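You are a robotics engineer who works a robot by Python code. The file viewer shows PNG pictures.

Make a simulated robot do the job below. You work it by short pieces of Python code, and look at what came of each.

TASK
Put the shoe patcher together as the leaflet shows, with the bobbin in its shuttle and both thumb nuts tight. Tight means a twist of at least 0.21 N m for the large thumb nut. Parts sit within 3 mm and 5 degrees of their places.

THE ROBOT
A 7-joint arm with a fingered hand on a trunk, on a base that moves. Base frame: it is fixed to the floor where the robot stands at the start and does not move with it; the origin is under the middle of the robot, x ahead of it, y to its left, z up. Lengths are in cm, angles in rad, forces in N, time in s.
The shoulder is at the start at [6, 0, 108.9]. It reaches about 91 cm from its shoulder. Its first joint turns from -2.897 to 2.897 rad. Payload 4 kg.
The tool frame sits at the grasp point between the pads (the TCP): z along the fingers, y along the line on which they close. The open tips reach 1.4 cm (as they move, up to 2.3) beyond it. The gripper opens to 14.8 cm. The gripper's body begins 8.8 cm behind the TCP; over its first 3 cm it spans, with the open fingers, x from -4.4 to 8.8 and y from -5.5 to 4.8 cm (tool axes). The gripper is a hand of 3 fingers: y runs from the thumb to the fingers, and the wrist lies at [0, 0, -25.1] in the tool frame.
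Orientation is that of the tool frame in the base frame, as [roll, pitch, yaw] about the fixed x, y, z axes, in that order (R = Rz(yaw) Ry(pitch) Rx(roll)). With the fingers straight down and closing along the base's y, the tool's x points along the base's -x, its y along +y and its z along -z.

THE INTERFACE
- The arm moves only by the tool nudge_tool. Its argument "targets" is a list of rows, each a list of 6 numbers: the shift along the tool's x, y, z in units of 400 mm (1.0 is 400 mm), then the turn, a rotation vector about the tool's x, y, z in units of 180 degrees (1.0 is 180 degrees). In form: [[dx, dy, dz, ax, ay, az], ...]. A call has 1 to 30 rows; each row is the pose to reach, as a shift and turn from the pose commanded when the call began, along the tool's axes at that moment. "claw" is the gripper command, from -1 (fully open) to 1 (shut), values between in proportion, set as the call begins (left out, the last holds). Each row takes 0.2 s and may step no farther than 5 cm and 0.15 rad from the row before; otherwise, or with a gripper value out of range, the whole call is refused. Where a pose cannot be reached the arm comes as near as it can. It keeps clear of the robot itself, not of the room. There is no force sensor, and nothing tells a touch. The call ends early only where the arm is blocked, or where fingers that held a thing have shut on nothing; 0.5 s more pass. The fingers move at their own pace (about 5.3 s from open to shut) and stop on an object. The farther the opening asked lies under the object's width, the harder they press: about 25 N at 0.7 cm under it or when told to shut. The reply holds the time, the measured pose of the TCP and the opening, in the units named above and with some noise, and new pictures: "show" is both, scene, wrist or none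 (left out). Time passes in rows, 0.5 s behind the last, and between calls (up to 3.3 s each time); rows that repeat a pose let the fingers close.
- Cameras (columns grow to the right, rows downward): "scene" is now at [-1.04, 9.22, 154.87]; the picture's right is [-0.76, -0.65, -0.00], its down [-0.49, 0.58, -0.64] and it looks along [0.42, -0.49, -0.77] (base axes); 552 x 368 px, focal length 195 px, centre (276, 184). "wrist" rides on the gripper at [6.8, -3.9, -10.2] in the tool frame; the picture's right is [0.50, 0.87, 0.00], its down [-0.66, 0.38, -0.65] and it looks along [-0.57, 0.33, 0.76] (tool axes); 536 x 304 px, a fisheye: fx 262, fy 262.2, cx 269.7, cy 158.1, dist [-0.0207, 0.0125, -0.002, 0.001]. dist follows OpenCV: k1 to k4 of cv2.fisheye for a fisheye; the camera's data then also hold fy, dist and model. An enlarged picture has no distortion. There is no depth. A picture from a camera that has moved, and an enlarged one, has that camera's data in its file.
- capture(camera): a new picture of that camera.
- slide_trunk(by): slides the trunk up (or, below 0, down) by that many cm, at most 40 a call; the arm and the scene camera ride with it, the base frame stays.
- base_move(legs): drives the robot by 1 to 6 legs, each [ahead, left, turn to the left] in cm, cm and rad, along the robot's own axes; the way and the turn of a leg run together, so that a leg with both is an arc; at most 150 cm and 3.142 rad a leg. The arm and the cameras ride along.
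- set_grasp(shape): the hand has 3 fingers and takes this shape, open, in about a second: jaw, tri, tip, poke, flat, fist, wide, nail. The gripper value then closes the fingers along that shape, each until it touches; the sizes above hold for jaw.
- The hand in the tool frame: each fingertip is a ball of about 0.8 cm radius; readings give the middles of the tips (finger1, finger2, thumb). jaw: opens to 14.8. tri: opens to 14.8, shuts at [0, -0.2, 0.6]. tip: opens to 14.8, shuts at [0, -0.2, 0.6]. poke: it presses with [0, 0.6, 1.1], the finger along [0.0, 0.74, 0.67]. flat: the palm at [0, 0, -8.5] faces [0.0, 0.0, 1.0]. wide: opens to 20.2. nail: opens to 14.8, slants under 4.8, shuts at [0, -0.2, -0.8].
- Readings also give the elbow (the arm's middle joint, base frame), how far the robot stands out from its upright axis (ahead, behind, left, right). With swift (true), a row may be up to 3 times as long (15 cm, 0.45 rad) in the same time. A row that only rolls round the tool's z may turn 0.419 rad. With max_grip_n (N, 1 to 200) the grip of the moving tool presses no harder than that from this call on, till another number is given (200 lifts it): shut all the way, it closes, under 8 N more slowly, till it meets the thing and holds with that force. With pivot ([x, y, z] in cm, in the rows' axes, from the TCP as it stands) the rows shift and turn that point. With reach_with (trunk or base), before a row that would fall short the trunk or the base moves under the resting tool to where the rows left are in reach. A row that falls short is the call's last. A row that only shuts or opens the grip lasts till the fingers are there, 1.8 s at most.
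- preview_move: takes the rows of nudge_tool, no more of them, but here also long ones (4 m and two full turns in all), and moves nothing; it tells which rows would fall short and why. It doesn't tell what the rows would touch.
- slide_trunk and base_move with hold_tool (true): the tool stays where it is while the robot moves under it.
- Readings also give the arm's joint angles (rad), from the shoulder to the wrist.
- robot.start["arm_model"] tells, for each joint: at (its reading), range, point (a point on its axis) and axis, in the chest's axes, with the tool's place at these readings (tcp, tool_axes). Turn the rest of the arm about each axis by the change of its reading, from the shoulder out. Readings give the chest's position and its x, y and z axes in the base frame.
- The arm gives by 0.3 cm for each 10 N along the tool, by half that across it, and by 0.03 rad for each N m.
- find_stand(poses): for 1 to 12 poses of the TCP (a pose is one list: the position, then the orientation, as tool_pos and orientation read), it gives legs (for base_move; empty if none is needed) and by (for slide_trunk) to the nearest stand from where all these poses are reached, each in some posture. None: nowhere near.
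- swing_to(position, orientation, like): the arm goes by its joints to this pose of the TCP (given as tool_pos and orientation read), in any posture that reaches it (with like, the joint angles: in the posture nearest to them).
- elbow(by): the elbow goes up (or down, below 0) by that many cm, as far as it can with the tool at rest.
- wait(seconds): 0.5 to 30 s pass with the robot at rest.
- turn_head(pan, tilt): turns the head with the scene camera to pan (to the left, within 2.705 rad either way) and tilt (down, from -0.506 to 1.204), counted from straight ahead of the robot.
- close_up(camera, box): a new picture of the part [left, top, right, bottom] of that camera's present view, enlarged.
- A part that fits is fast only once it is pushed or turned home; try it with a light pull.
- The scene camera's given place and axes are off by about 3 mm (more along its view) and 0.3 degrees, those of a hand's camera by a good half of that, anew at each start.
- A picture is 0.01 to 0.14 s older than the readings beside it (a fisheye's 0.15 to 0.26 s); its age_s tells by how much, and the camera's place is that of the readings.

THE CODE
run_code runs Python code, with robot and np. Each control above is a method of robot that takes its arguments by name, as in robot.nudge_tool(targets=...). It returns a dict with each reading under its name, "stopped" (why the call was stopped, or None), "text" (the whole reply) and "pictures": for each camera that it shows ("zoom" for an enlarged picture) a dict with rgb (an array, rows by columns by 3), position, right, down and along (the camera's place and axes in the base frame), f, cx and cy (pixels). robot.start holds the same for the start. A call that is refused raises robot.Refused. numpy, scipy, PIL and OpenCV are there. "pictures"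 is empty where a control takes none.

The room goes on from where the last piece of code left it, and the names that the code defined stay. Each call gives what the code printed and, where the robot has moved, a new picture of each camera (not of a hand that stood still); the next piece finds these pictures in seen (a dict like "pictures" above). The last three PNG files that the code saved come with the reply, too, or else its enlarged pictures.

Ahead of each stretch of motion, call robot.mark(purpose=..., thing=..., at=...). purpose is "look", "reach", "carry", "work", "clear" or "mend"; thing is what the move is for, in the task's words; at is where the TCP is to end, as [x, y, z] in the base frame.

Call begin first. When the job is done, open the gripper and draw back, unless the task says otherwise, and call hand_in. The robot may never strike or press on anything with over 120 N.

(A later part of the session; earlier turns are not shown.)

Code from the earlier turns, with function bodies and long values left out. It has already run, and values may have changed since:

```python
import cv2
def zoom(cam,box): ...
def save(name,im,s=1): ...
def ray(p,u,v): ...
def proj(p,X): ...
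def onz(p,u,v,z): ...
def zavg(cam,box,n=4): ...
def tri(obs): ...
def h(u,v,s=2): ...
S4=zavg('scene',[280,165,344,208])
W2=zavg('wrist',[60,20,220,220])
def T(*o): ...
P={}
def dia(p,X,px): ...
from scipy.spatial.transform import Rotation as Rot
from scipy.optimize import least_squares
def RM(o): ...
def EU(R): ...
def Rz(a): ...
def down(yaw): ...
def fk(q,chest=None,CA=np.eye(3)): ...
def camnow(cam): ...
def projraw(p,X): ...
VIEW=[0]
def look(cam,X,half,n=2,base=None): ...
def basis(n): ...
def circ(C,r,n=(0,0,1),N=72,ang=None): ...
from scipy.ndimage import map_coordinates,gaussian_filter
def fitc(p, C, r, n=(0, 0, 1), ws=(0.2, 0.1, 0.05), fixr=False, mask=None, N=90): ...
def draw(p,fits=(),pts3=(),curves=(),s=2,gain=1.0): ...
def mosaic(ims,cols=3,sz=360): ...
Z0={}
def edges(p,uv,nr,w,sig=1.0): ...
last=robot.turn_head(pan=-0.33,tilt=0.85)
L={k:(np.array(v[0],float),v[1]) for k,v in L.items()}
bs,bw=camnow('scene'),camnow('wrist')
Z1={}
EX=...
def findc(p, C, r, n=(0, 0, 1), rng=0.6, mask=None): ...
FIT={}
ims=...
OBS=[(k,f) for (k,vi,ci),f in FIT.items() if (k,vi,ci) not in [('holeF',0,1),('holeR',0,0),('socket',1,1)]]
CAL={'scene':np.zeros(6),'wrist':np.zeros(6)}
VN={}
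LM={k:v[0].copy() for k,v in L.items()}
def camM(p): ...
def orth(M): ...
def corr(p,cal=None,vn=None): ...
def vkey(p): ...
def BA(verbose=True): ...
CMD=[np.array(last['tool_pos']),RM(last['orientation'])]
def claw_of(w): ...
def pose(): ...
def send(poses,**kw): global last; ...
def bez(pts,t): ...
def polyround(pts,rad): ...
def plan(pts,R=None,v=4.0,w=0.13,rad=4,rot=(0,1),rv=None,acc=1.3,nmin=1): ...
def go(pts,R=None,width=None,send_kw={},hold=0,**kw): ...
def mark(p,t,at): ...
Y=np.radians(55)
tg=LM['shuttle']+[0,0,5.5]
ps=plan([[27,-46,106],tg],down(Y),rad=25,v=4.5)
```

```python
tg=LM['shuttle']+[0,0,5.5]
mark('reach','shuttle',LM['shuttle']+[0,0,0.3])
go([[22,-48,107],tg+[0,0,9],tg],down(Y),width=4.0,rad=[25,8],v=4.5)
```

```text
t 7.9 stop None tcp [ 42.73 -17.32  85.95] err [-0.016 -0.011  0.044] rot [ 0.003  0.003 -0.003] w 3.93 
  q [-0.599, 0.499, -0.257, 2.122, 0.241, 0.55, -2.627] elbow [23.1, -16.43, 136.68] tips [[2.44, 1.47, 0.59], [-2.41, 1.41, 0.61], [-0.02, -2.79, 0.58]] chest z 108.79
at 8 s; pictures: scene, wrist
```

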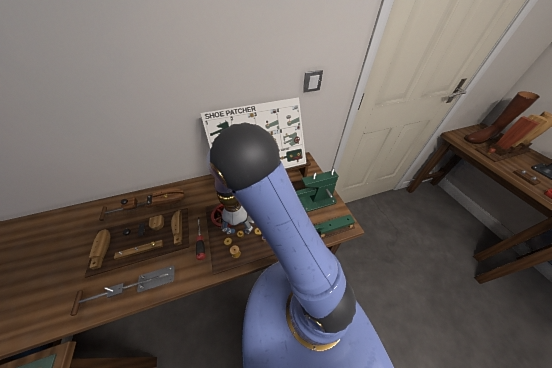

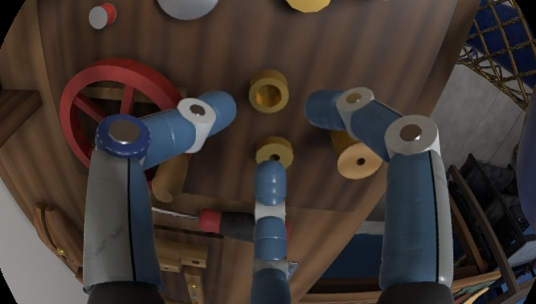

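```python
RAD={k:v[1] for k,v in L.items()}
def meas(keys,cam='wrist',add=True,half=None,n=2,rng=.4,name='a.png',masks={}):
    b=camnow(cam);out={};ims=[]
    for k in keys:
        p=look(cam,LM[k],half or max(RAD[k]*1.8,2.0 if cam=='wrist' else 3),n,b)
        if p is None: print(k,'out of view');continue
        p=corr(p);f=findc(p,LM[k],RAD[k],NRM.get(k,(0,0,1)),rng=rng,mask=masks.get(k));out[k]=f
        good=f['res']<0.007 and abs(f['r']-RAD[k])<0.03+.01*RAD[k]
        print(k,cam,'d',f['C']-LM[k],'r',round(f['r'],3),'res',round(f['res'],4),f['k'],'' if good else 'BAD')
        if add and good: OBS.append((k,f))
        ims.append(draw(p,[f],gain=1.3))
    if ims and name: save(name,mosaic(ims,min(3,len(ims)),480 if len(ims)>1 else 800))
    return out
NRM={}
m=meas(['shuttle','bobbin','spool','nutB'])
BA()
p=corr(look('scene',pose()[0]+[0,0,3],8,2));save('b.png',draw(p,gain=1.3))
p=zavg('wrist',[190,55,350,215],2);save('c.png',p,2)
```

```text
shuttle wrist d [0.14  0.074 0.045] r 1.324 res 0.002 90 
bobbin wrist d [ 0.253 -0.074  0.18 ] r 0.816 res 0.0018 90 
spool wrist d [ 0.376  0.279 -0.004] r 0.341 res 0.0102 74 BAD
nutB wrist d [0.151 0.122 0.112] r 0.439 res 0.0014 86 
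cost 37.5 nobs 48 scene [ 0.187  0.12  -0.218] [ 1.216 -3.075  1.675] wrist [-0.087  0.055  0.092] [ 0.87  -4.215 -0.738] sd [0.081 0.128 0.151]
  worst nutB ('wrist', 0) 0.014
  worst nutB ('wrist', 1) 0.01
  worst holeR ('scene', 1) 0.01
  barrel [ 28.62  -34.501  85.383] [0.079 0.077 0.184]
  bobbin [ 53.55  -24.843  80.327] [0.089 0.091 0.186]
  caph [ 46.977 -24.981  80.128] [0.084 0.085 0.184]
  disc [ 27.013 -40.292  85.168] [0.086 0.08  0.187]
  holeF [ 24.346 -49.966  82.531] [0.099 0.085 0.193]
  holeR [ 22.09  -58.193  82.476] [0.111 0.091 0.199]
  hub [ 54.628 -15.798  82.833] [0.085 0.086 0.183]
  nutA [ 39.982 -24.003  80.306] [0.076 0.079 0.183]
  nutB [ 42.928 -11.492  80.321] [0.069 0.072 0.181]
  shuttle [ 42.863 -17.228  80.715] [0.072 0.076 0.181]
  socket [ 44.915 -37.495  88.036] [0.093 0.092 0.188]
  spool [ 36.169 -17.675  83.008] [0.067 0.07  0.181]
at 8 s; pictures: a.png, b.png, c.png
```

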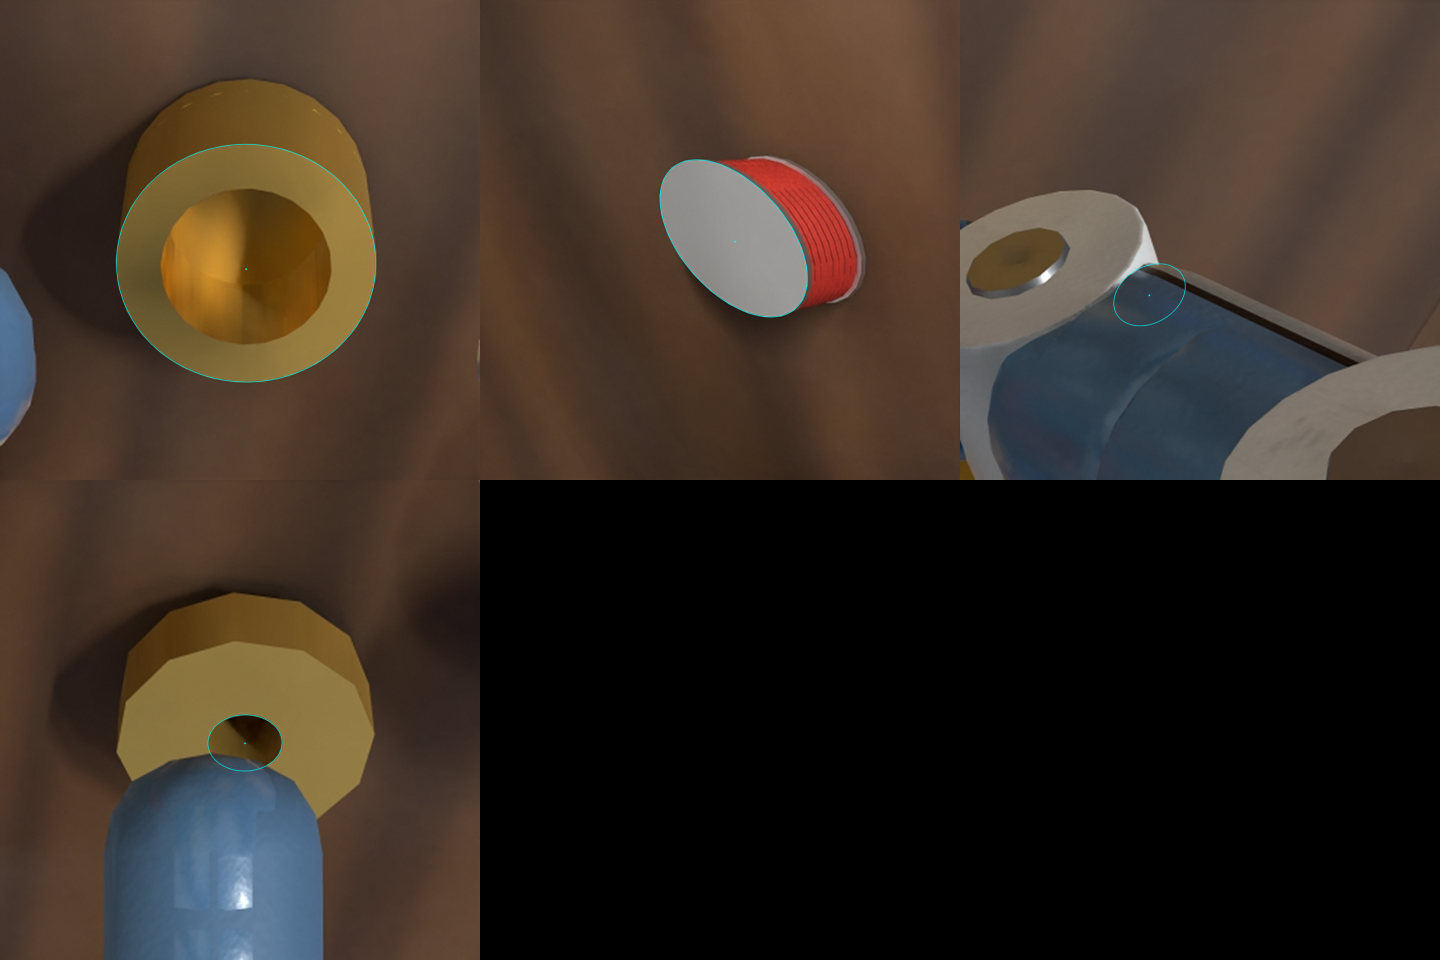

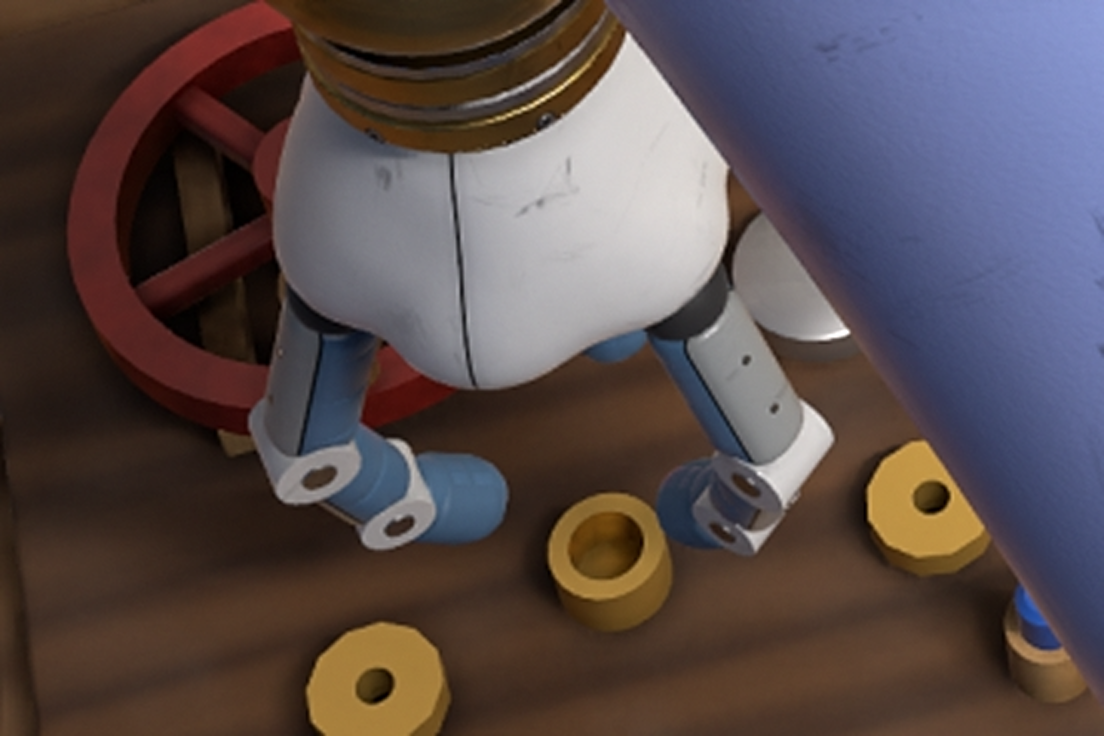

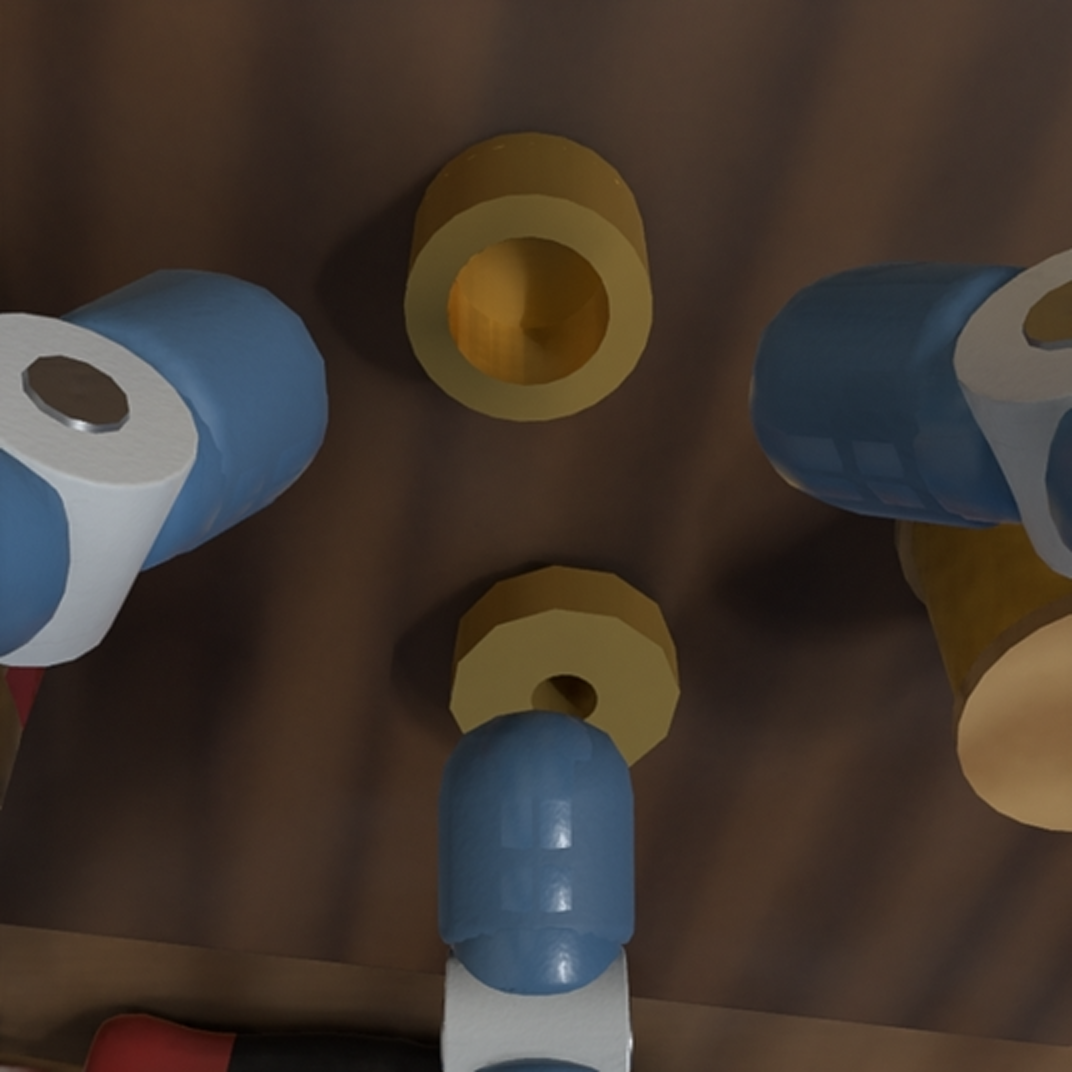

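```python
import inspect
SAMEZ=[('nutA','nutB'),('holeF','holeR')]
def BA(verbose=True):
    ks=sorted({k for k,f in OBS});vs=sorted({vkey(f['p']) for k,f in OBS})
    raw={vkey(f['p']):f['p'].get('raw',f['p']) for k,f in OBS}
    Ms=np.array([orth(camM(raw[v])) for v in vs]);Ps=np.array([raw[v]['position'] for v in vs]);isw=np.array([v[0]=='wrist' for v in vs])
    ki=np.array([ks.index(k) for k,f in OBS]);vi=np.array([vs.index(vkey(f['p'])) for k,f in OBS])
    D=np.array([[(f['uv'][0]-f['p']['cx'])/f['p']['f'],(f['uv'][1]-f['p']['cy'])/f['p']['f'],1] for k,f in OBS]);D/=np.linalg.norm(D,axis=1)[:,None]
    sg=np.array([f.get('sg',0.006) for k,f in OBS]);ar=np.array([f['ar'] for k,f in OBS]);sr=np.where(isw[vi],.004,.02)*sg/.006
    for k,f in OBS: LM.setdefault(k,np.array(f['C']));RAD.setdefault(k,f['r'])
    X0=np.array([[*LM[k],RAD[k]] for k in ks])
    x0=np.concatenate([CAL['scene'],CAL['wrist'],np.concatenate([VN.get(v,np.zeros(6)) for v in vs]),X0.ravel()])
    ps=np.array([.3,.3,.5,.005,.005,.005]);pw=np.array([.17,.17,.25,.003,.003,.003]);pv=np.array([.015,.015,.015,.0006,.0006,.0006])
    sz=np.array([(ks.index(a),ks.index(b)) for a,b in SAMEZ if a in ks and b in ks])
    def un(x): return x[:6],x[6:12],x[12:12+6*len(vs)].reshape(-1,6),x[12+6*len(vs):].reshape(-1,4)
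    def rr(x):
        cs,cw,vn,X=un(x);e=vn+np.where(isw[:,None],cw,cs)
        M2=Ms@Rot.from_rotvec(e[:,3:]).as_matrix();Pp=Ps+np.einsum('nij,nj->ni',Ms,e[:,:3])
        d=X[ki,:3]-Pp[vi];dd=np.einsum('nij,nj->ni',M2[vi],D);n=np.linalg.norm(d,axis=1)
        return d-dd*n[:,None],n
    def f(x):
        cs,cw,vn,X=un(x);r,n=rr(x)
        return np.concatenate([(r/np.hypot(sg,n*1.2e-4)[:,None]).ravel(),(ar*n-X[ki,3])/sr,(X[sz[:,0],2]-X[sz[:,1],2])/.01,cs/ps,cw/pw,(vn/pv).ravel(),(X-X0).ravel()/3])
    s=least_squares(f,x0,method='lm',max_nfev=len(x0)*8);cs,cw,vn,X=un(s.x)
    CAL['scene']=cs;CAL['wrist']=cw
    for v,e in zip(vs,vn):VN[v]=e
    cov=np.linalg.inv(s.jac.T@s.jac);sd=un(np.sqrt(np.diag(cov)))
    for k,e in zip(ks,X):LM[k]=e[:3];RAD[k]=e[3]
    r,n=rr(s.x);r=np.linalg.norm(r,axis=1)
    print('cost',round(2*s.cost,1),'nobs',len(OBS),'scene',cs[:3],cs[3:]*1e3,'wrist',cw[:3],cw[3:]*1e3,'sd',sd[1][:3])
    print('  worst',[(OBS[i][0],vs[vi[i]],round(float(r[i]),3)) for i in np.argsort(-r)[:3]])
    for k,e,sdd in zip(ks,X,sd[3]):
        if verbose is True or (verbose and k in verbose): print(' ',k,e,sdd[:3])
BA()
print({k:(v[:3],v[3:]*1e3) for k,v in VN.items()})
ps_=corr(look('scene',pose()[0]+[0,0,3],8,2));bw=camnow('wrist')
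def fray(p,u,v):
    x=(u-p['cx'])/p['f'];y=(v-p['cy'])/p['fy'];td=np.hypot(x,y);th=td;k=p['dist']
    for i in range(10): th=td/(1+k[0]*th**2+k[1]*th**4+k[2]*th**6+k[3]*th**8)
    return p['cx']+p['f']*np.tan(th)*x/td,p['cy']+p['f']*np.tan(th)*y/td
p0,R=pose()
for a,b in [((722,530),(355,98)),((748,485),(411,132))]:
    d=R.T@ray(bw,*fray(bw,*b));c=R.T@(bw['position']-p0);n=np.array([.5,-.866,0]);t=(0.85-c@n)/(d@n);X=c+t*d
    print('radial',X@[.866,.5,0],'z',X[2])
f=m['shuttle'];p=corr(f['p'])
save('a.png',draw(p,curves=[circ(LM['shuttle']-[0,0,hh],1.3) for hh in (0,1.6,1.8)],gain=1.4))
```

```text
cost 46.6 nobs 48 scene [ 0.166  0.136 -0.284] [ 1.569 -2.114  1.839] wrist [-0.028  0.043  0.045] [ 0.965 -5.4   -0.983] sd [0.071 0.127 0.148]
  worst [('nutB', ('wrist', 0), 0.015), ('holeF', ('scene', 0), 0.014), ('holeR', ('wrist', 1), 0.01)]
  barrel [ 28.56  -34.526  85.432   0.429] [0.069 0.075 0.181]
  bobbin [ 53.501 -24.888  80.367   0.806] [0.083 0.086 0.183]
  caph [ 46.926 -25.022  80.167   0.189] [0.077 0.081 0.182]
  disc [ 26.946 -40.314  85.226   1.405] [0.075 0.078 0.182]
  holeF [ 24.274 -49.983  82.597   0.449] [0.088 0.084 0.186]
  holeR [ 21.992 -58.19   82.59    0.451] [0.096 0.09  0.187]
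  hub [ 54.587 -15.841  82.861   0.636] [0.08  0.081 0.182]
  nutA [ 39.934 -24.04   80.341   0.428] [0.068 0.074 0.181]
  nutB [ 42.892 -11.53   80.341   0.429] [0.066 0.067 0.18 ]
  shuttle [ 42.822 -17.266  80.74    1.302] [0.068 0.071 0.181]
  socket [ 44.851 -37.527  88.09    1.346] [0.083 0.09  0.184]
  spool [ 36.128 -17.707  83.032   0.348] [0.061 0.066 0.18 ]
{('scene', 0): (array([0.002, 0.002, 0.008]), array([-0.139,  0.018,  0.285])), ('scene', 1): (array([-0.002, -0.002, -0.009]), array([ 0.162, -0.048, -0.259])), ('wrist', 0): (array([-0.014,  0.014, -0.03 ]), array([-0.529, -0.597, -0.708])), ('wrist', 1): (array([ 0.013, -0.005,  0.016]), array([0.105, 0.031, 1.142])), ('wrist', 2): (array([ 0.001, -0.009,  0.015]), array([ 0.463,  0.35 , -0.473]))}
radial 4.692166319685242 z -0.753470390898423
radial 5.832039938454598 z -3.9600279522901207
at 8 s; pictures: a.png
```

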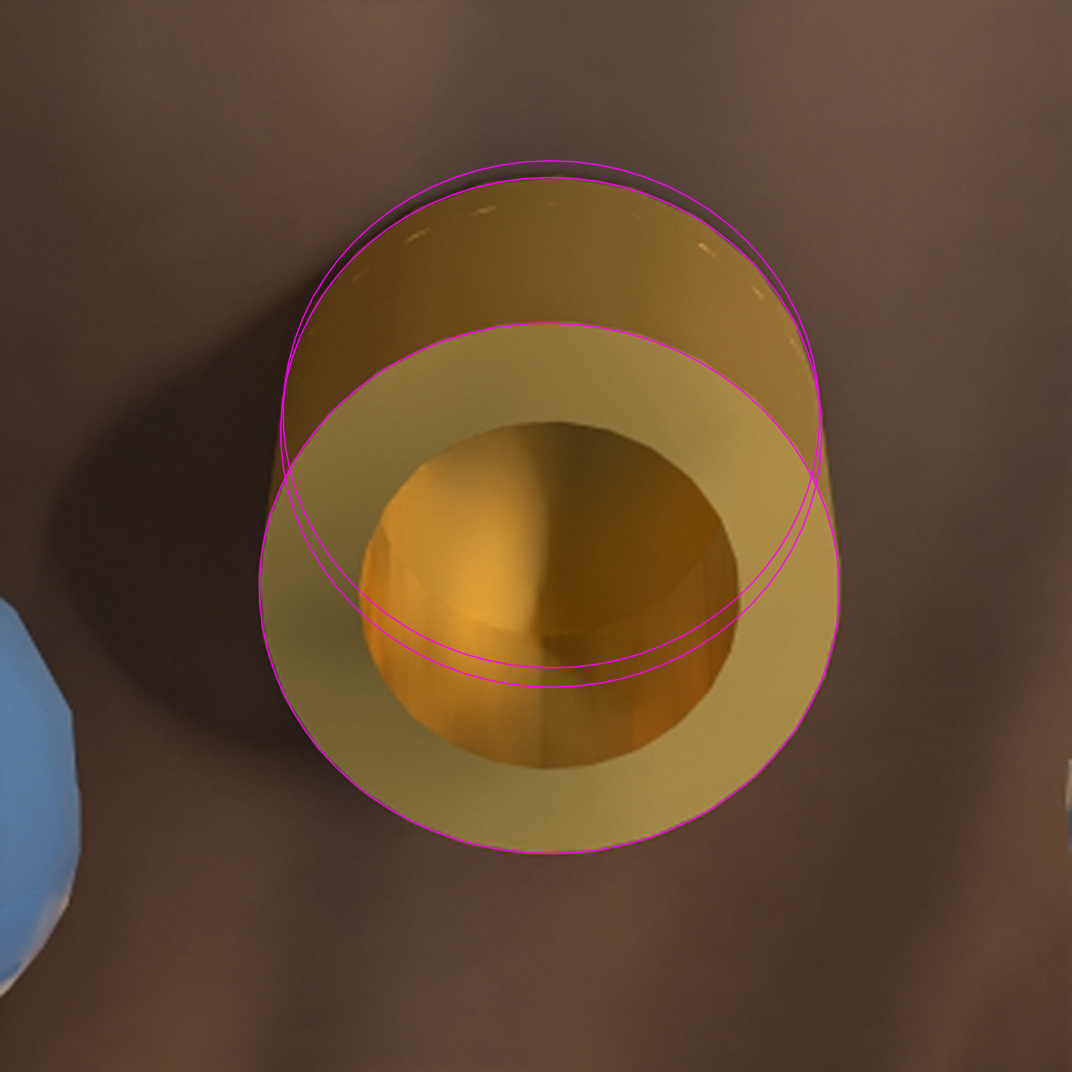

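```python
Y=np.radians(66)
go([LM['shuttle']+[0,0,0.22]],down(Y),width=3.3,v=2.0,acc=0.8)
m=meas(['shuttle','bobbin'])
BA(['shuttle','socket','bobbin'])
def tipsW():
    p,R=pose();return np.array(last['fingertips'])@R.T+p
def sph(p,C,r=.8):
    d=C-p['position'];D=np.linalg.norm(d);return circ(C-d/D*r*r/D,r*np.sqrt(1-(r/D)**2),d)
p=corr(look('wrist',pose()[0]-[0,0,.6],3.3,2));save('b.png',draw(p,curves=[sph(p,c) for c in tipsW()],gain=1.3))
p=corr(look('scene',pose()[0]-[0,0,.6],4,2));save('c.png',draw(p,curves=[sph(p,c) for c in tipsW()],gain=1.3))
```

```text
t 9.2 stop None tcp [ 42.89 -17.26  80.88] err [ 0.068  0.006 -0.08 ] rot [ 0.003 -0.001 -0.004] w 3.38 
  q [-0.443, 0.618, -0.077, 2.117, 0.12, 0.41, -2.712] elbow [26.73, -17.82, 134.1] tips [[2.07, 1.18, 0.61], [-2.13, 1.2, 0.62], [0.01, -2.44, 0.6]] chest z 108.79
shuttle wrist d [-0.096  0.012  0.016] r 1.296 res 0.0027 90 
bobbin wrist d [-0.079  0.04  -0.071] r 0.807 res 0.0026 90 
cost 62.3 nobs 50 scene [ 0.206  0.093 -0.314] [ 0.795 -0.96   3.031] wrist [ 0.002 -0.025 -0.035] [ 1.437 -5.942  0.62 ] sd [0.06  0.124 0.145]
  worst [('nutB', ('wrist', 0), 0.015), ('holeF', ('scene', 0), 0.012), ('bobbin', ('wrist', 0), 0.012)]
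  bobbin [ 53.411 -24.989  80.348   0.806] [0.069 0.074 0.181]
  shuttle [ 42.743 -17.348  80.733   1.302] [0.056 0.06  0.179]
  socket [ 44.739 -37.619  88.08    1.346] [0.07  0.076 0.182]
at 9 s; pictures: scene, wrist, a.png, b.png, c.png
```

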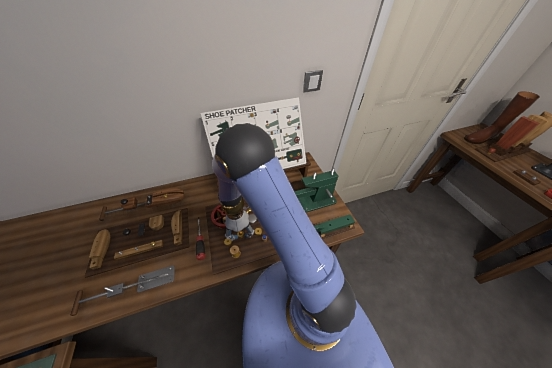

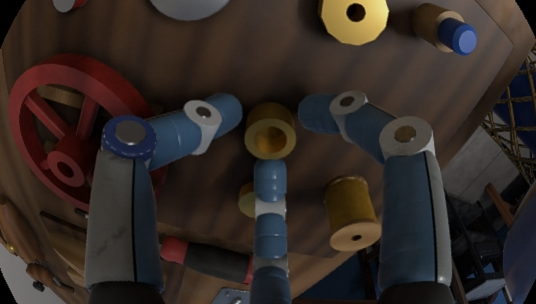

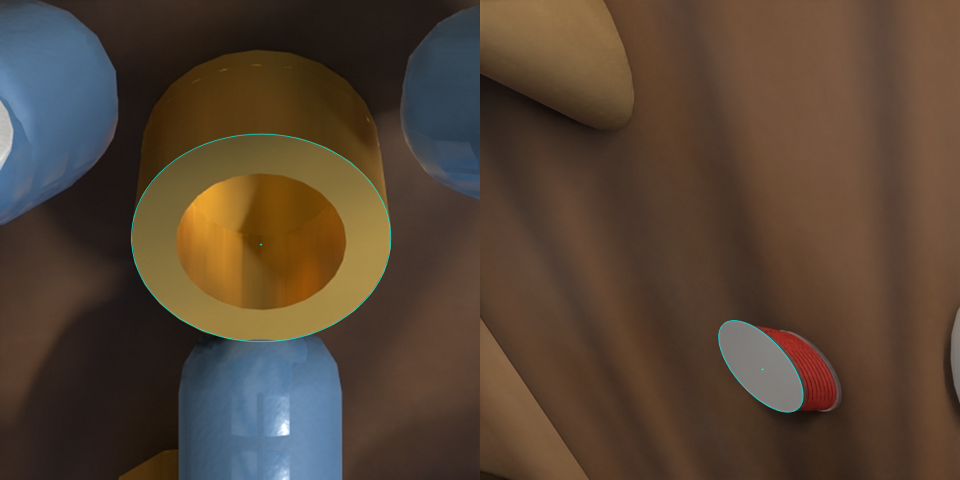

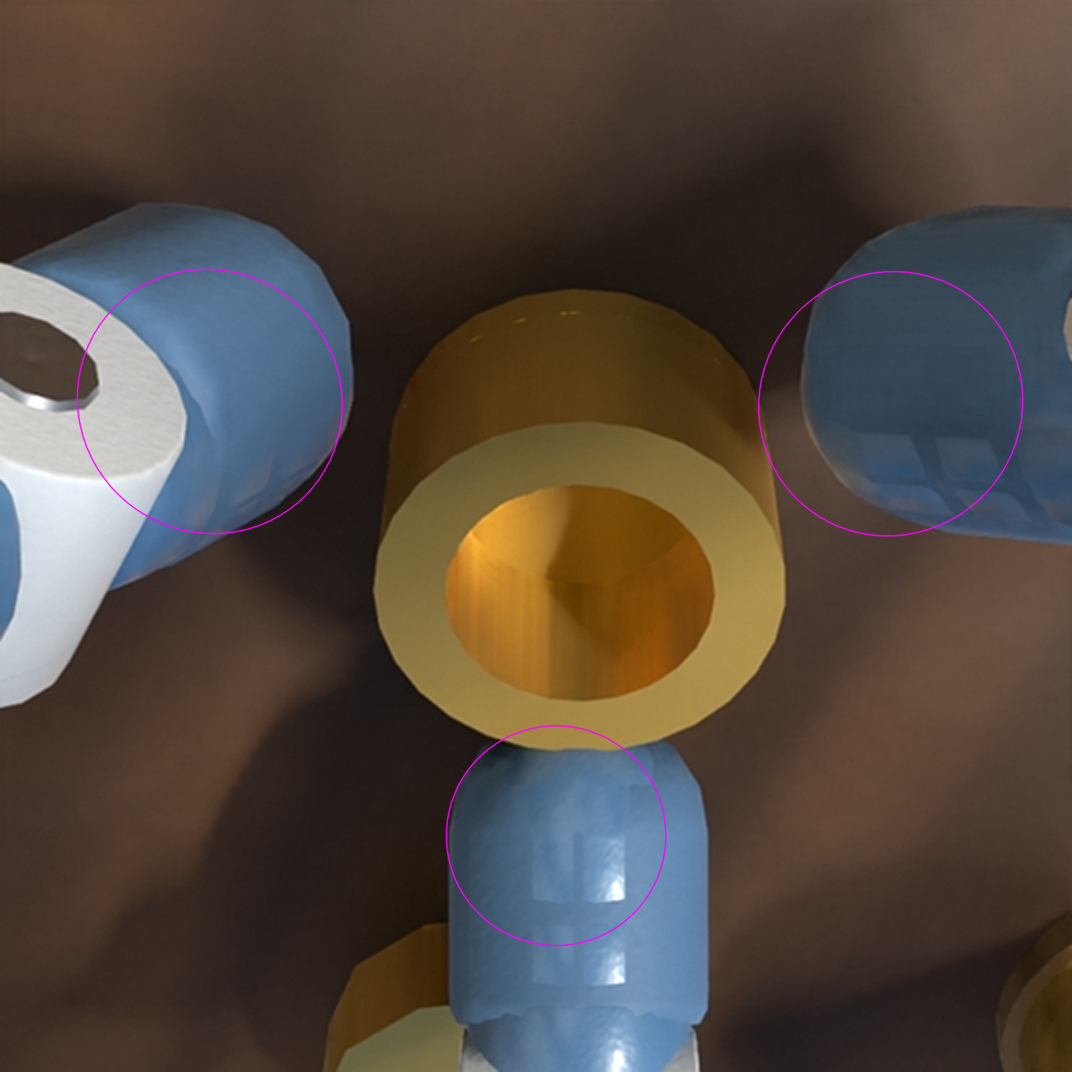

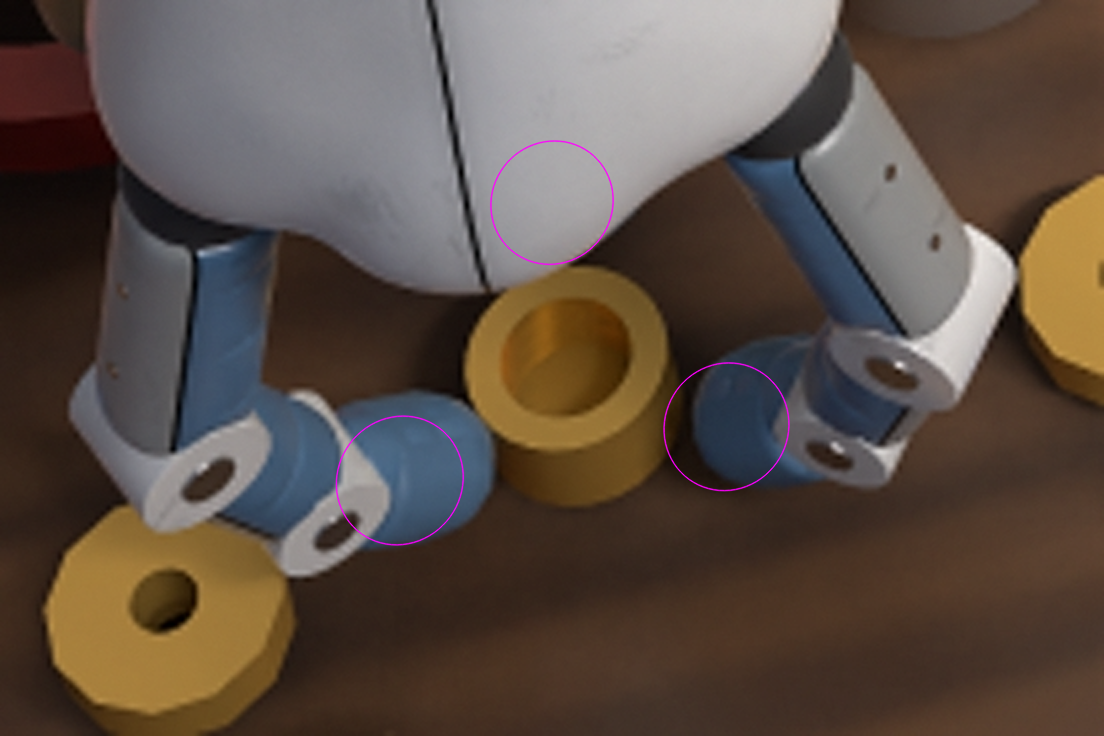

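```python
seenv={}
for k,f in OBS:
    p=f['p'].get('raw',f['p'])
    if p['cam']=='wrist': seenv[p['view']]=p
for v,p in seenv.items(): print(v,p['R'].T@(p['position']-p['tcp']),Rot.from_matrix(p['R'].T@orth(camM(p))).as_rotvec()*1e3, VN['wrist',v][:3],VN['wrist',v][3:]*1e3)
print(last['tool_pos'],last['orientation'])
pa=zavg('wrist',[100,85,230,165],3);pb=zavg('wrist',[320,80,450,160],3);pc=zavg('wrist',[200,150,340,304],3)
for p in (pa,pb,pc): p['cam']='wrist';p['view']=VIEW[0]
save('a.png',pa,2);save('b.png',pb,2);save('c.png',pc,2)
print(pc['cx'],pc['f'])
```

```text
0 [  6.802  -3.952 -10.214] [-645.951 -370.65  1001.924] [-0.016  0.02  -0.027] [-0.689 -0.737 -0.712]
1 [  6.704  -4.092 -10.372] [-643.993 -371.443 1000.103] [ 0.011 -0.009  0.013] [ 0.235 -0.141  1.168]
2 [  6.912  -3.88  -10.195] [-644.489 -373.761 1000.148] [ 0.028 -0.008  0.03 ] [ 0.183  1.184 -0.037]
3 [  6.988  -3.769 -10.373] [-645.359 -373.312 1000.429] [-0.022 -0.003 -0.017] [ 0.328 -0.543 -0.394]
[42.89, -17.26, 80.88] [3.141, 0.003, -1.994]
266.6 791.8
at 9 s; pictures: a.png, b.png, c.png
```

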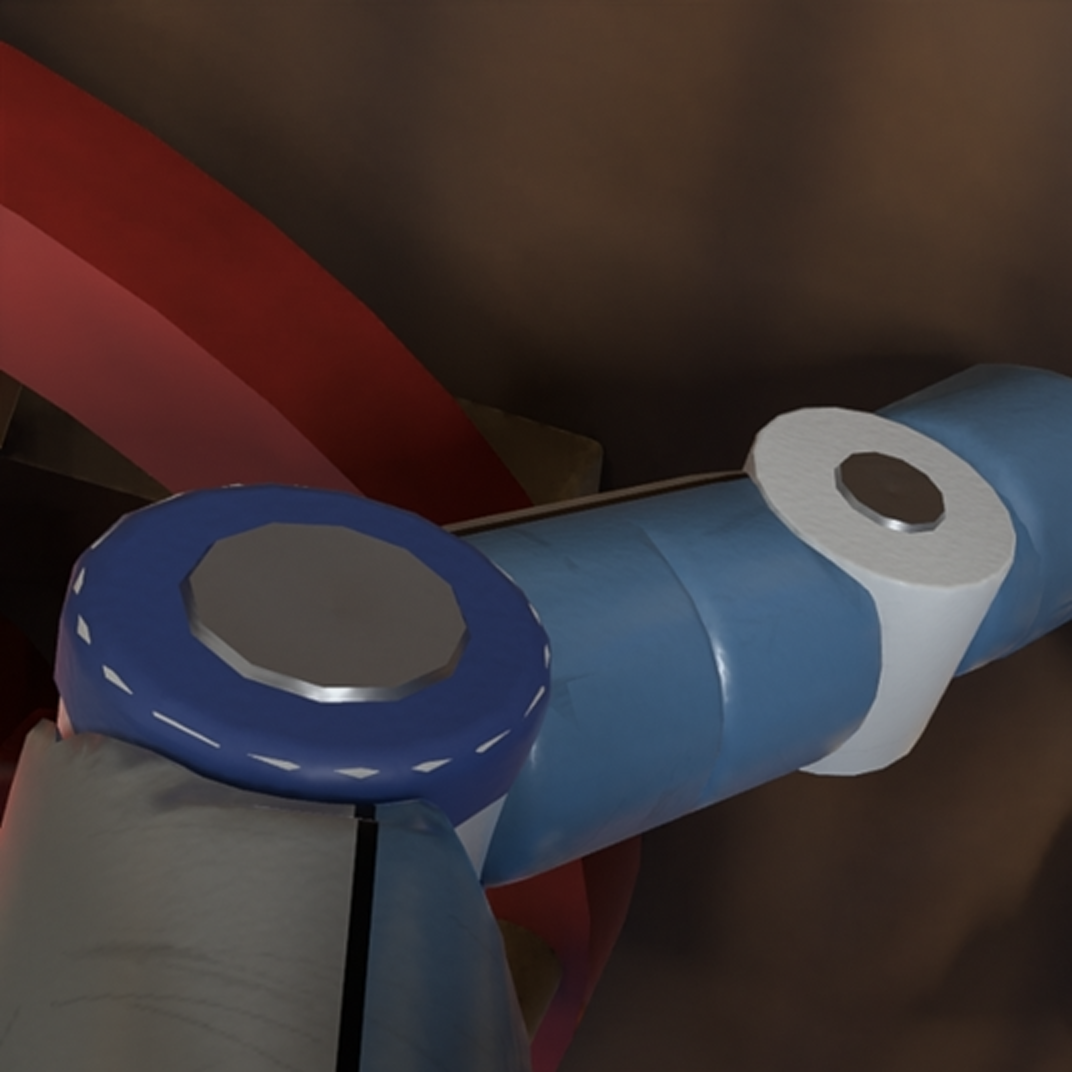

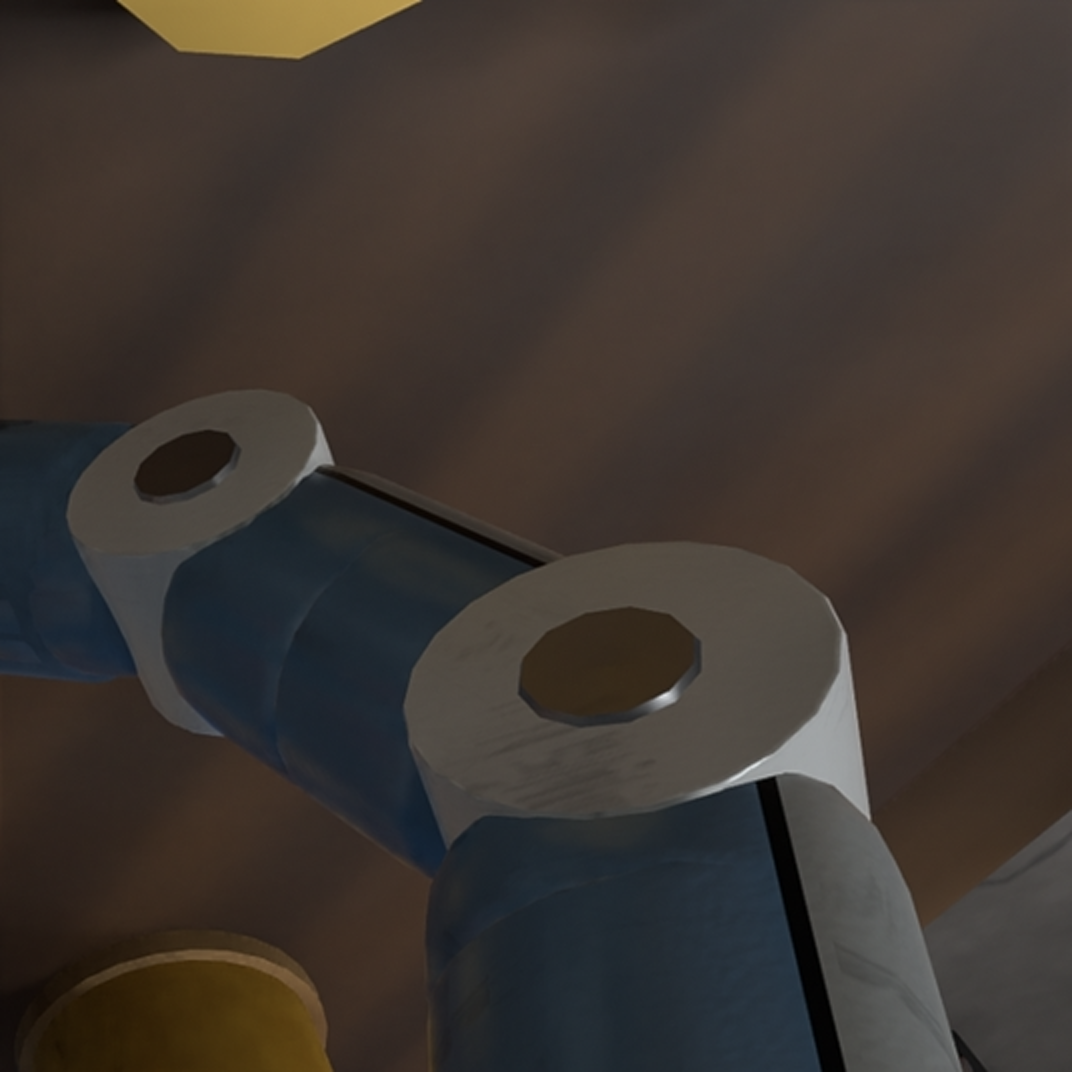

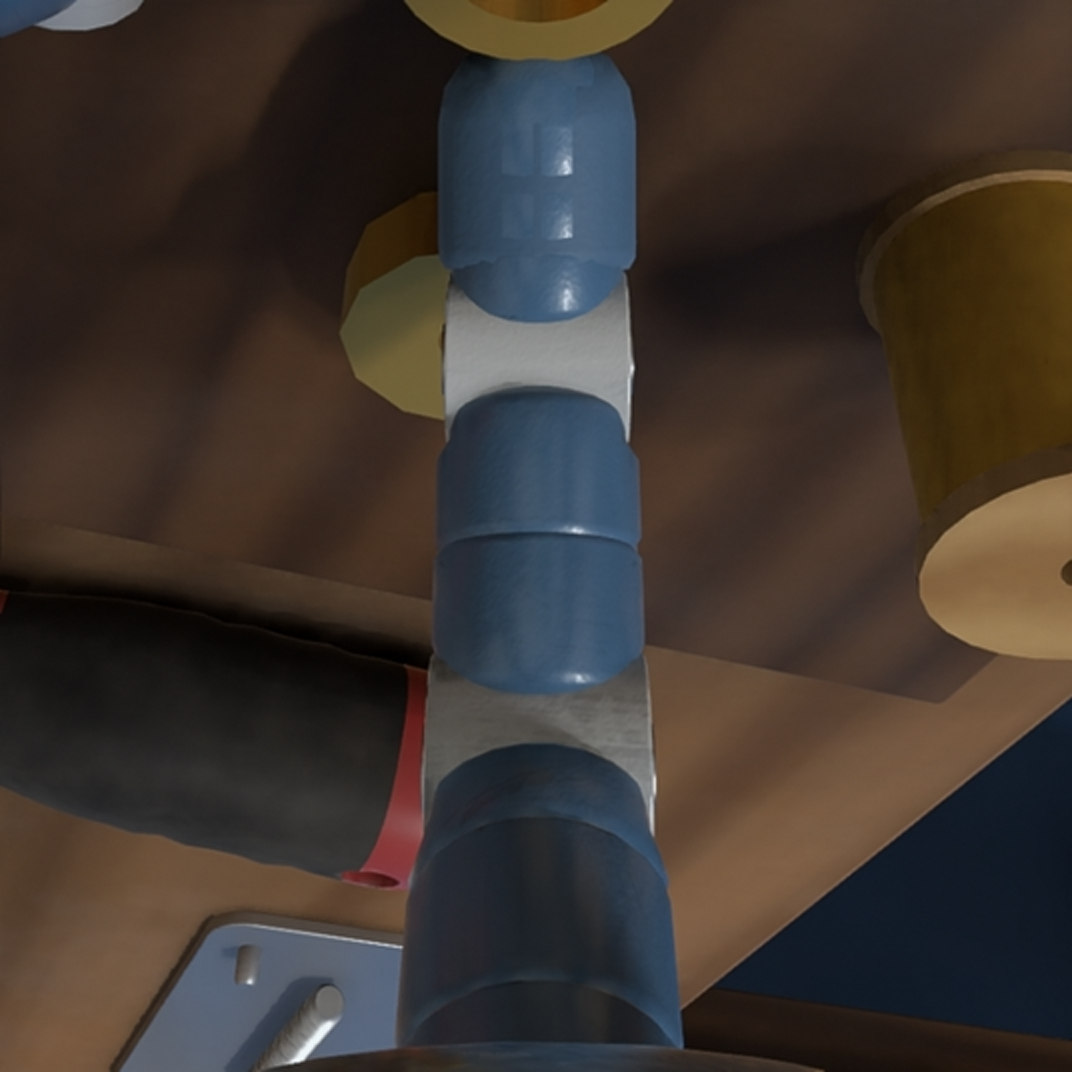

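```python
def fkw(r=None):
    r=r or last
    return fk(r['joint angles'],np.array(r['chest position']),np.array(r['chest axes']).T)
hist=[dict(q=[0.035,-0.461,-1.197,2.04,-0.443,1.307,-2.642]),dict(q=[-0.599,0.499,-0.257,2.122,0.241,0.55,-2.627]),dict(q=last['joint angles'])]
print(last['chest position'],last['chest axes'],last['robot x, y, heading'])
CM=np.array([6.80,-3.93,-10.2])
for v,hh in zip((1,2,3),hist):
    t,R,pt=fk(hh['q'],np.array(last['chest position']),np.array(last['chest axes']).T);p=seenv[v]
    print(v,'fk',t,'read-fk',p['tcp']-t,'cam-fk',p['position']-R@CM-t,'rot read',Rot.from_matrix(p['R']@R.T).as_rotvec()*1e3,'cam rel',Rot.from_matrix(R.T@orth(camM(p))).as_rotvec()*1e3,'elb',pt[3])
print(CMD[0])
for i in range(3):
    r=robot.capture(camera='wrist');print(r['pictures']['wrist']['position'],list(r.keys()))
print(camnow('scene')['position'],camM(camnow('scene')).T.tolist(),Z1['socket'][0]['position'],camM(Z1['socket'][0]).T.tolist())
```

```text
[-1.18, -20.19, 108.79] [[0.9654, -0.2607, -0.0001], [0.2607, 0.9654, -0.0002], [0.0001, 0.0002, 1.0]] [-1.34, -20.22, -0.263]
1 fk [ -3.527 -52.523 109.258] read-fk [-0.223 -0.007  0.042] cam-fk [-0.174 -0.194  0.213] rot read [ 1.239  0.101 -0.983] cam rel [-644.702 -370.861 1001.444] elb [ -9.543 -20.949 139.547]
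2 fk [ 42.836 -17.263  85.821] read-fk [-0.106 -0.057  0.129] cam-fk [-0.221 -0.126  0.119] rot read [ 0.68   0.072 -1.319] cam rel [-644.992 -374.47  1001.36 ] elb [ 23.073 -16.31  136.665]
3 fk [ 43.006 -17.319  80.849] read-fk [-0.116  0.059  0.031] cam-fk [-0.347 -0.045  0.206] rot read [-0.142 -0.725 -0.056] cam rel [-644.791 -373.824 1000.257] elb [ 26.788 -18.023 134.123]
[ 42.822 -17.266  80.96 ]
[ 43.45 -25.21  91.23] ['stopped', 'text', 'taken', 'pictures']
[ 43.45 -25.21  91.23] ['stopped', 'text', 'taken', 'pictures']
[ 43.45 -25.21  91.23] ['stopped', 'text', 'taken', 'pictures']
[  3.36  -8.45 155.  ] [[-0.5602, -0.8284, 0.0002], [-0.6234, 0.4214, -0.6587], [0.5455, -0.3691, -0.7524]] [  3.32  -8.47 155.03] [[-0.5603, -0.8283, 0.0], [-0.6232, 0.4215, -0.6588], [0.5457, -0.3691, -0.7524]]
at 9 s; pictures: none, as the robot has not moved
```

```python
RC=Rot.from_rotvec(np.array([-644.9,-372.5,1000.7])*1e-3).as_matrix()  # camera axes in the tool frame
print(RC.T)
def fixraw(p):
    if p['cam']=='wrist' and not p.get('fixed'):
        p['position']=(p['position']+p['tcp']+p['R']@CM)/2
        p['right'],p['down'],p['along']=orth(camM(p)+p['R']@RC).T;p['fixed']=True
    return p
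for k,f in OBS: fixraw(f['p'].get('raw',f['p']))
for Z in (Z0,Z1):
    for a in Z.values(): fixraw(a[1])
_look=look
def look(cam,X,half,n=2,base=None):
    p=_look(cam,X,half,n,base)
    return None if p is None else fixraw(p)
def vkey(p): return (p['cam'],p['view'] if p['cam']=='wrist' else min(p['view'],1))
def BA(verbose=True):
    ks=sorted({k for k,f in OBS});vs=sorted({vkey(f['p']) for k,f in OBS})
    raws=[f['p'].get('raw',f['p']) for k,f in OBS]
    Ms=np.array([orth(camM(p)) for p in raws]);Ps=np.array([p['position'] for p in raws]);isw=np.array([v[0]=='wrist' for v in vs])
    ki=np.array([ks.index(k) for k,f in OBS]);vi=np.array([vs.index(vkey(f['p'])) for k,f in OBS])
    D=np.array([[(f['uv'][0]-f['p']['cx'])/f['p']['f'],(f['uv'][1]-f['p']['cy'])/f['p']['f'],1] for k,f in OBS]);D/=np.linalg.norm(D,axis=1)[:,None]
    sg=np.array([f.get('sg',0.004) for k,f in OBS]);ar=np.array([f['ar'] for k,f in OBS]);sr=np.where(isw[vi],.004,.02)*sg/.004
    for k,f in OBS: LM.setdefault(k,np.array(f['C']));RAD.setdefault(k,f['r'])
    X0=np.array([[*LM[k],RAD[k]] for k in ks])
    x0=np.concatenate([CAL['scene'],CAL['wrist'],np.concatenate([VN.get(v,np.zeros(6)) for v in vs]),X0.ravel()])
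    ps=np.array([.3,.3,.5,.005,.005,.005]);pw=PW;pv=np.array([.09,.09,.09,.0012,.0012,.0012])
    sz=np.array([(ks.index(a),ks.index(b)) for a,b in SAMEZ if a in ks and b in ks])
    def un(x): return x[:6],x[6:12],x[12:12+6*len(vs)].reshape(-1,6),x[12+6*len(vs):].reshape(-1,4)
    def rr(x):
        cs,cw,vn,X=un(x);e=(vn+np.where(isw[:,None],cw,cs))[vi]
        M2=Ms@Rot.from_rotvec(e[:,3:]).as_matrix();Pp=Ps+np.einsum('nij,nj->ni',Ms,e[:,:3])
        d=X[ki,:3]-Pp;dd=np.einsum('nij,nj->ni',M2,D);n=np.linalg.norm(d,axis=1)
        return d-dd*n[:,None],n
    def f(x):
        cs,cw,vn,X=un(x);r,n=rr(x)
        return np.concatenate([(r/np.hypot(sg,n*.8e-4)[:,None]).ravel(),(ar*n-X[ki,3])/sr,(X[sz[:,0],2]-X[sz[:,1],2])/.005,cs/ps,cw/pw,[(cw[0]+14*cw[4]+.037)/.02],(vn/pv).ravel(),(X-X0).ravel()/3])
    s=least_squares(f,x0,method='lm',max_nfev=len(x0)*8);cs,cw,vn,X=un(s.x)
    CAL['scene']=cs;CAL['wrist']=cw
    for v,e in zip(vs,vn):VN[v]=e
    cov=np.linalg.inv(s.jac.T@s.jac);sd=un(np.sqrt(np.diag(cov)))
    for k,e in zip(ks,X):LM[k]=e[:3];RAD[k]=e[3]
    r,n=rr(s.x);r=np.linalg.norm(r,axis=1)
    print('cost',round(2*s.cost,1),'nobs',len(OBS),'scene',cs[:3],cs[3:]*1e3,'wrist',cw[:3],cw[3:]*1e3,'sd',sd[1][:3])
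    print('  worst',[(OBS[i][0],vs[vi[i]],round(float(r[i]),3)) for i in np.argsort(-r)[:3]],'last view',vn[-1][:3],vn[-1][3:]*1e3)
    for k,e,sdd in zip(ks,X,sd[3]):
        if verbose is True or (verbose and k in verbose): print(' ',k,e,sdd[:3])
PW=np.array([.15,.15,.2,.003,.003,.003])
BA()
def toolof(p):
    # true tool pose from a corrected wrist picture
    c=CAL['wrist'];Rc=RC@Rot.from_rotvec(c[3:]).as_matrix();pc=CM+RC@c[:3]
    R=camM(p)@Rc.T;return p['position']-R@pc,R
p=corr(look('wrist',pose()[0]-[0,0,.6],3.3,2));t,R=toolof(p)
print('shuttle in tool',R.T@(LM['shuttle']-t))
save('b.png',draw(p,curves=[sph(p,t+R@c) for c in np.array(last['fingertips'])],gain=1.3))
```

```text
[[ 0.5    0.866  0.   ]
 [-0.655  0.379 -0.654]
 [-0.566  0.327  0.757]]
cost 13.9 nobs 50 scene [ 0.054  0.031 -0.252] [-1.623 -1.339  2.049] wrist [0.002 0.071 0.134] [ 2.306 -2.841  1.226] sd [0.03  0.123 0.149]
  worst [('caph', ('scene', 1), 0.003), ('nutB', ('wrist', 0), 0.003), ('caph', ('wrist', 1), 0.003)] last view [-0.001  0.026 -0.054] [ 0.044 -0.011 -0.167]
  barrel [ 28.498 -34.399  85.335   0.429] [0.071 0.094 0.167]
  bobbin [ 53.421 -24.756  80.231   0.804] [0.076 0.125 0.174]
  caph [ 46.849 -24.892  80.045   0.188] [0.07  0.115 0.172]
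  disc [ 26.873 -40.179  85.134   1.403] [0.079 0.096 0.167]
  holeF [ 24.171 -49.813  82.536   0.447] [0.094 0.103 0.169]
  holeR [ 21.876 -57.999  82.535   0.449] [0.107 0.11  0.169]
  hub [ 54.525 -15.721  82.731   0.636] [0.076 0.123 0.173]
  nutA [ 39.865 -23.909  80.234   0.427] [0.065 0.104 0.17 ]
  nutB [ 42.838 -11.403  80.234   0.429] [0.066 0.106 0.17 ]
  shuttle [ 42.765 -17.137  80.631   1.301] [0.064 0.106 0.17 ]
  socket [ 44.793 -37.413  87.943   1.345] [0.077 0.118 0.17 ]
  spool [ 36.079 -17.58   82.934   0.347] [0.061 0.097 0.168]
shuttle in tool [-0.162  0.093  0.396]
at 9 s; pictures: b.png
```

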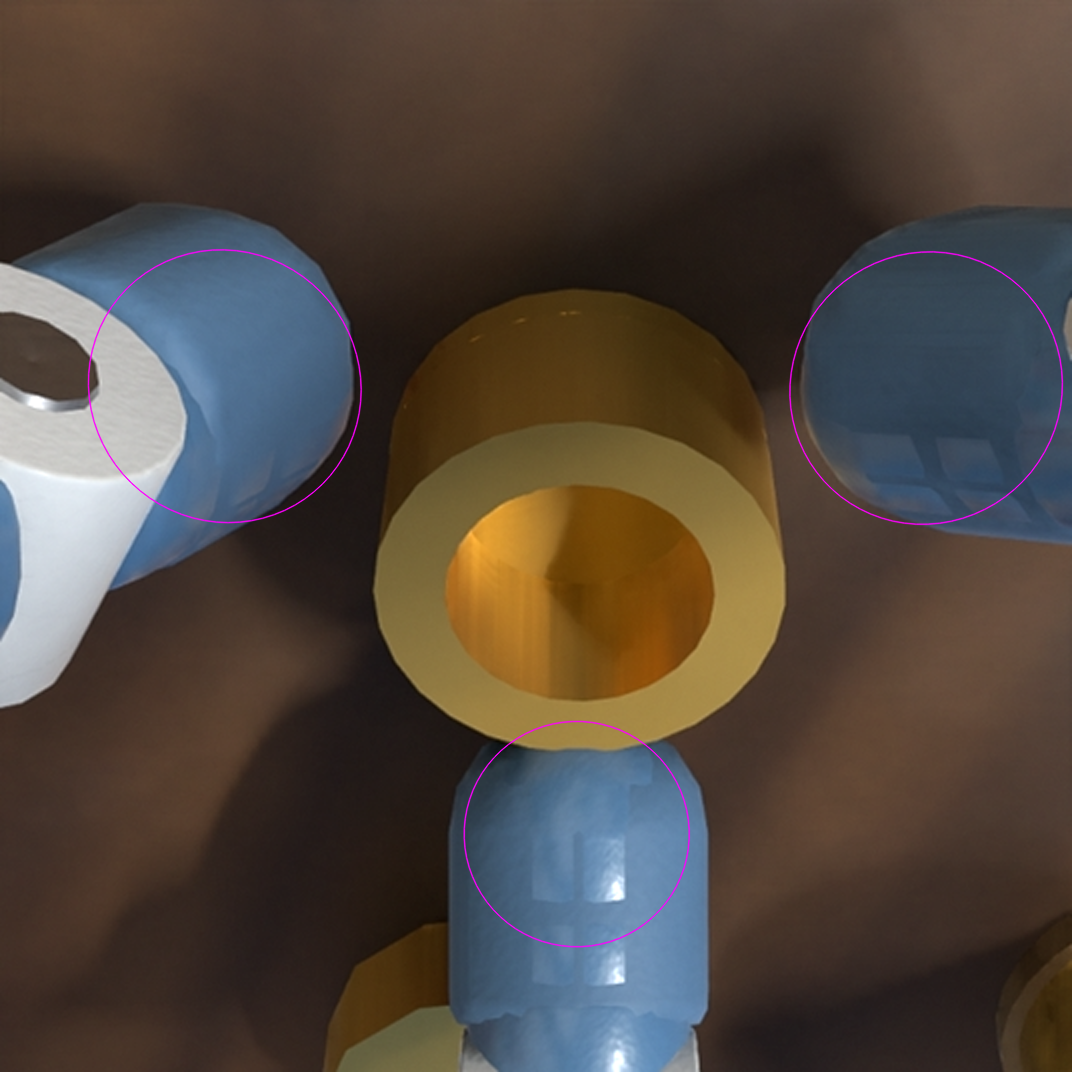

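```python
go([CMD[0]+[0,0,-0.15]],width=0,send_kw=dict(max_grip_n=8),hold=3)
HELD={}
def held(C0,r,n=(0,0,1),half=None,mask=None,rng=.4,name='a.png',nn=3):
    # circle on the held thing; C0 in the tool frame
    p0,R=pose();p=corr(look('wrist',p0+R@np.array(C0),half or max(2.2,r*1.7),nn));t,R=toolof(p)
    f=findc(p,t+R@np.array(C0),r,R@np.array(n,float),rng=rng,mask=mask)
    C=p['position']+(f['C']-p['position'])*r/f['r']
    print('held: by size',R.T@(C-t),'r',round(f['r'],4),'res',round(f['res'],4),f['k'])
    f['T']=R.T@(C-t);f['W']=C
    if name: save(name,draw(p,[f],gain=1.3))
    return f
def tipc():
    T_=np.array(last['fingertips'])[:,:2];A=2*(T_[1:]-T_[0]);b=(T_[1:]**2).sum(1)-(T_[0]**2).sum();c=np.linalg.solve(A,b);return c,np.linalg.norm(T_[0]-c)
f=held([0,0,.2],1.301);print(tipc())
```

```text
t 10.5 stop None tcp [ 42.9  -17.37  80.68] err [ 0.078 -0.104 -0.13 ] rot [ 0.003 -0.001 -0.004] w 2.18 
  q [-0.428, 0.621, -0.059, 2.117, 0.098, 0.403, -2.691] elbow [26.91, -18.42, 133.94] tips [[1.65, 0.85, 0.5], [-1.57, 0.99, 0.62], [0.01, -1.71, 0.54]] chest z 108.85
held: by size [0.007 0.052 0.197] r 1.3 res 0.0057 87
(array([0.004, 0.099]), np.float64(1.8089712982312685))
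at 10 s; pictures: scene, wrist, a.png
```

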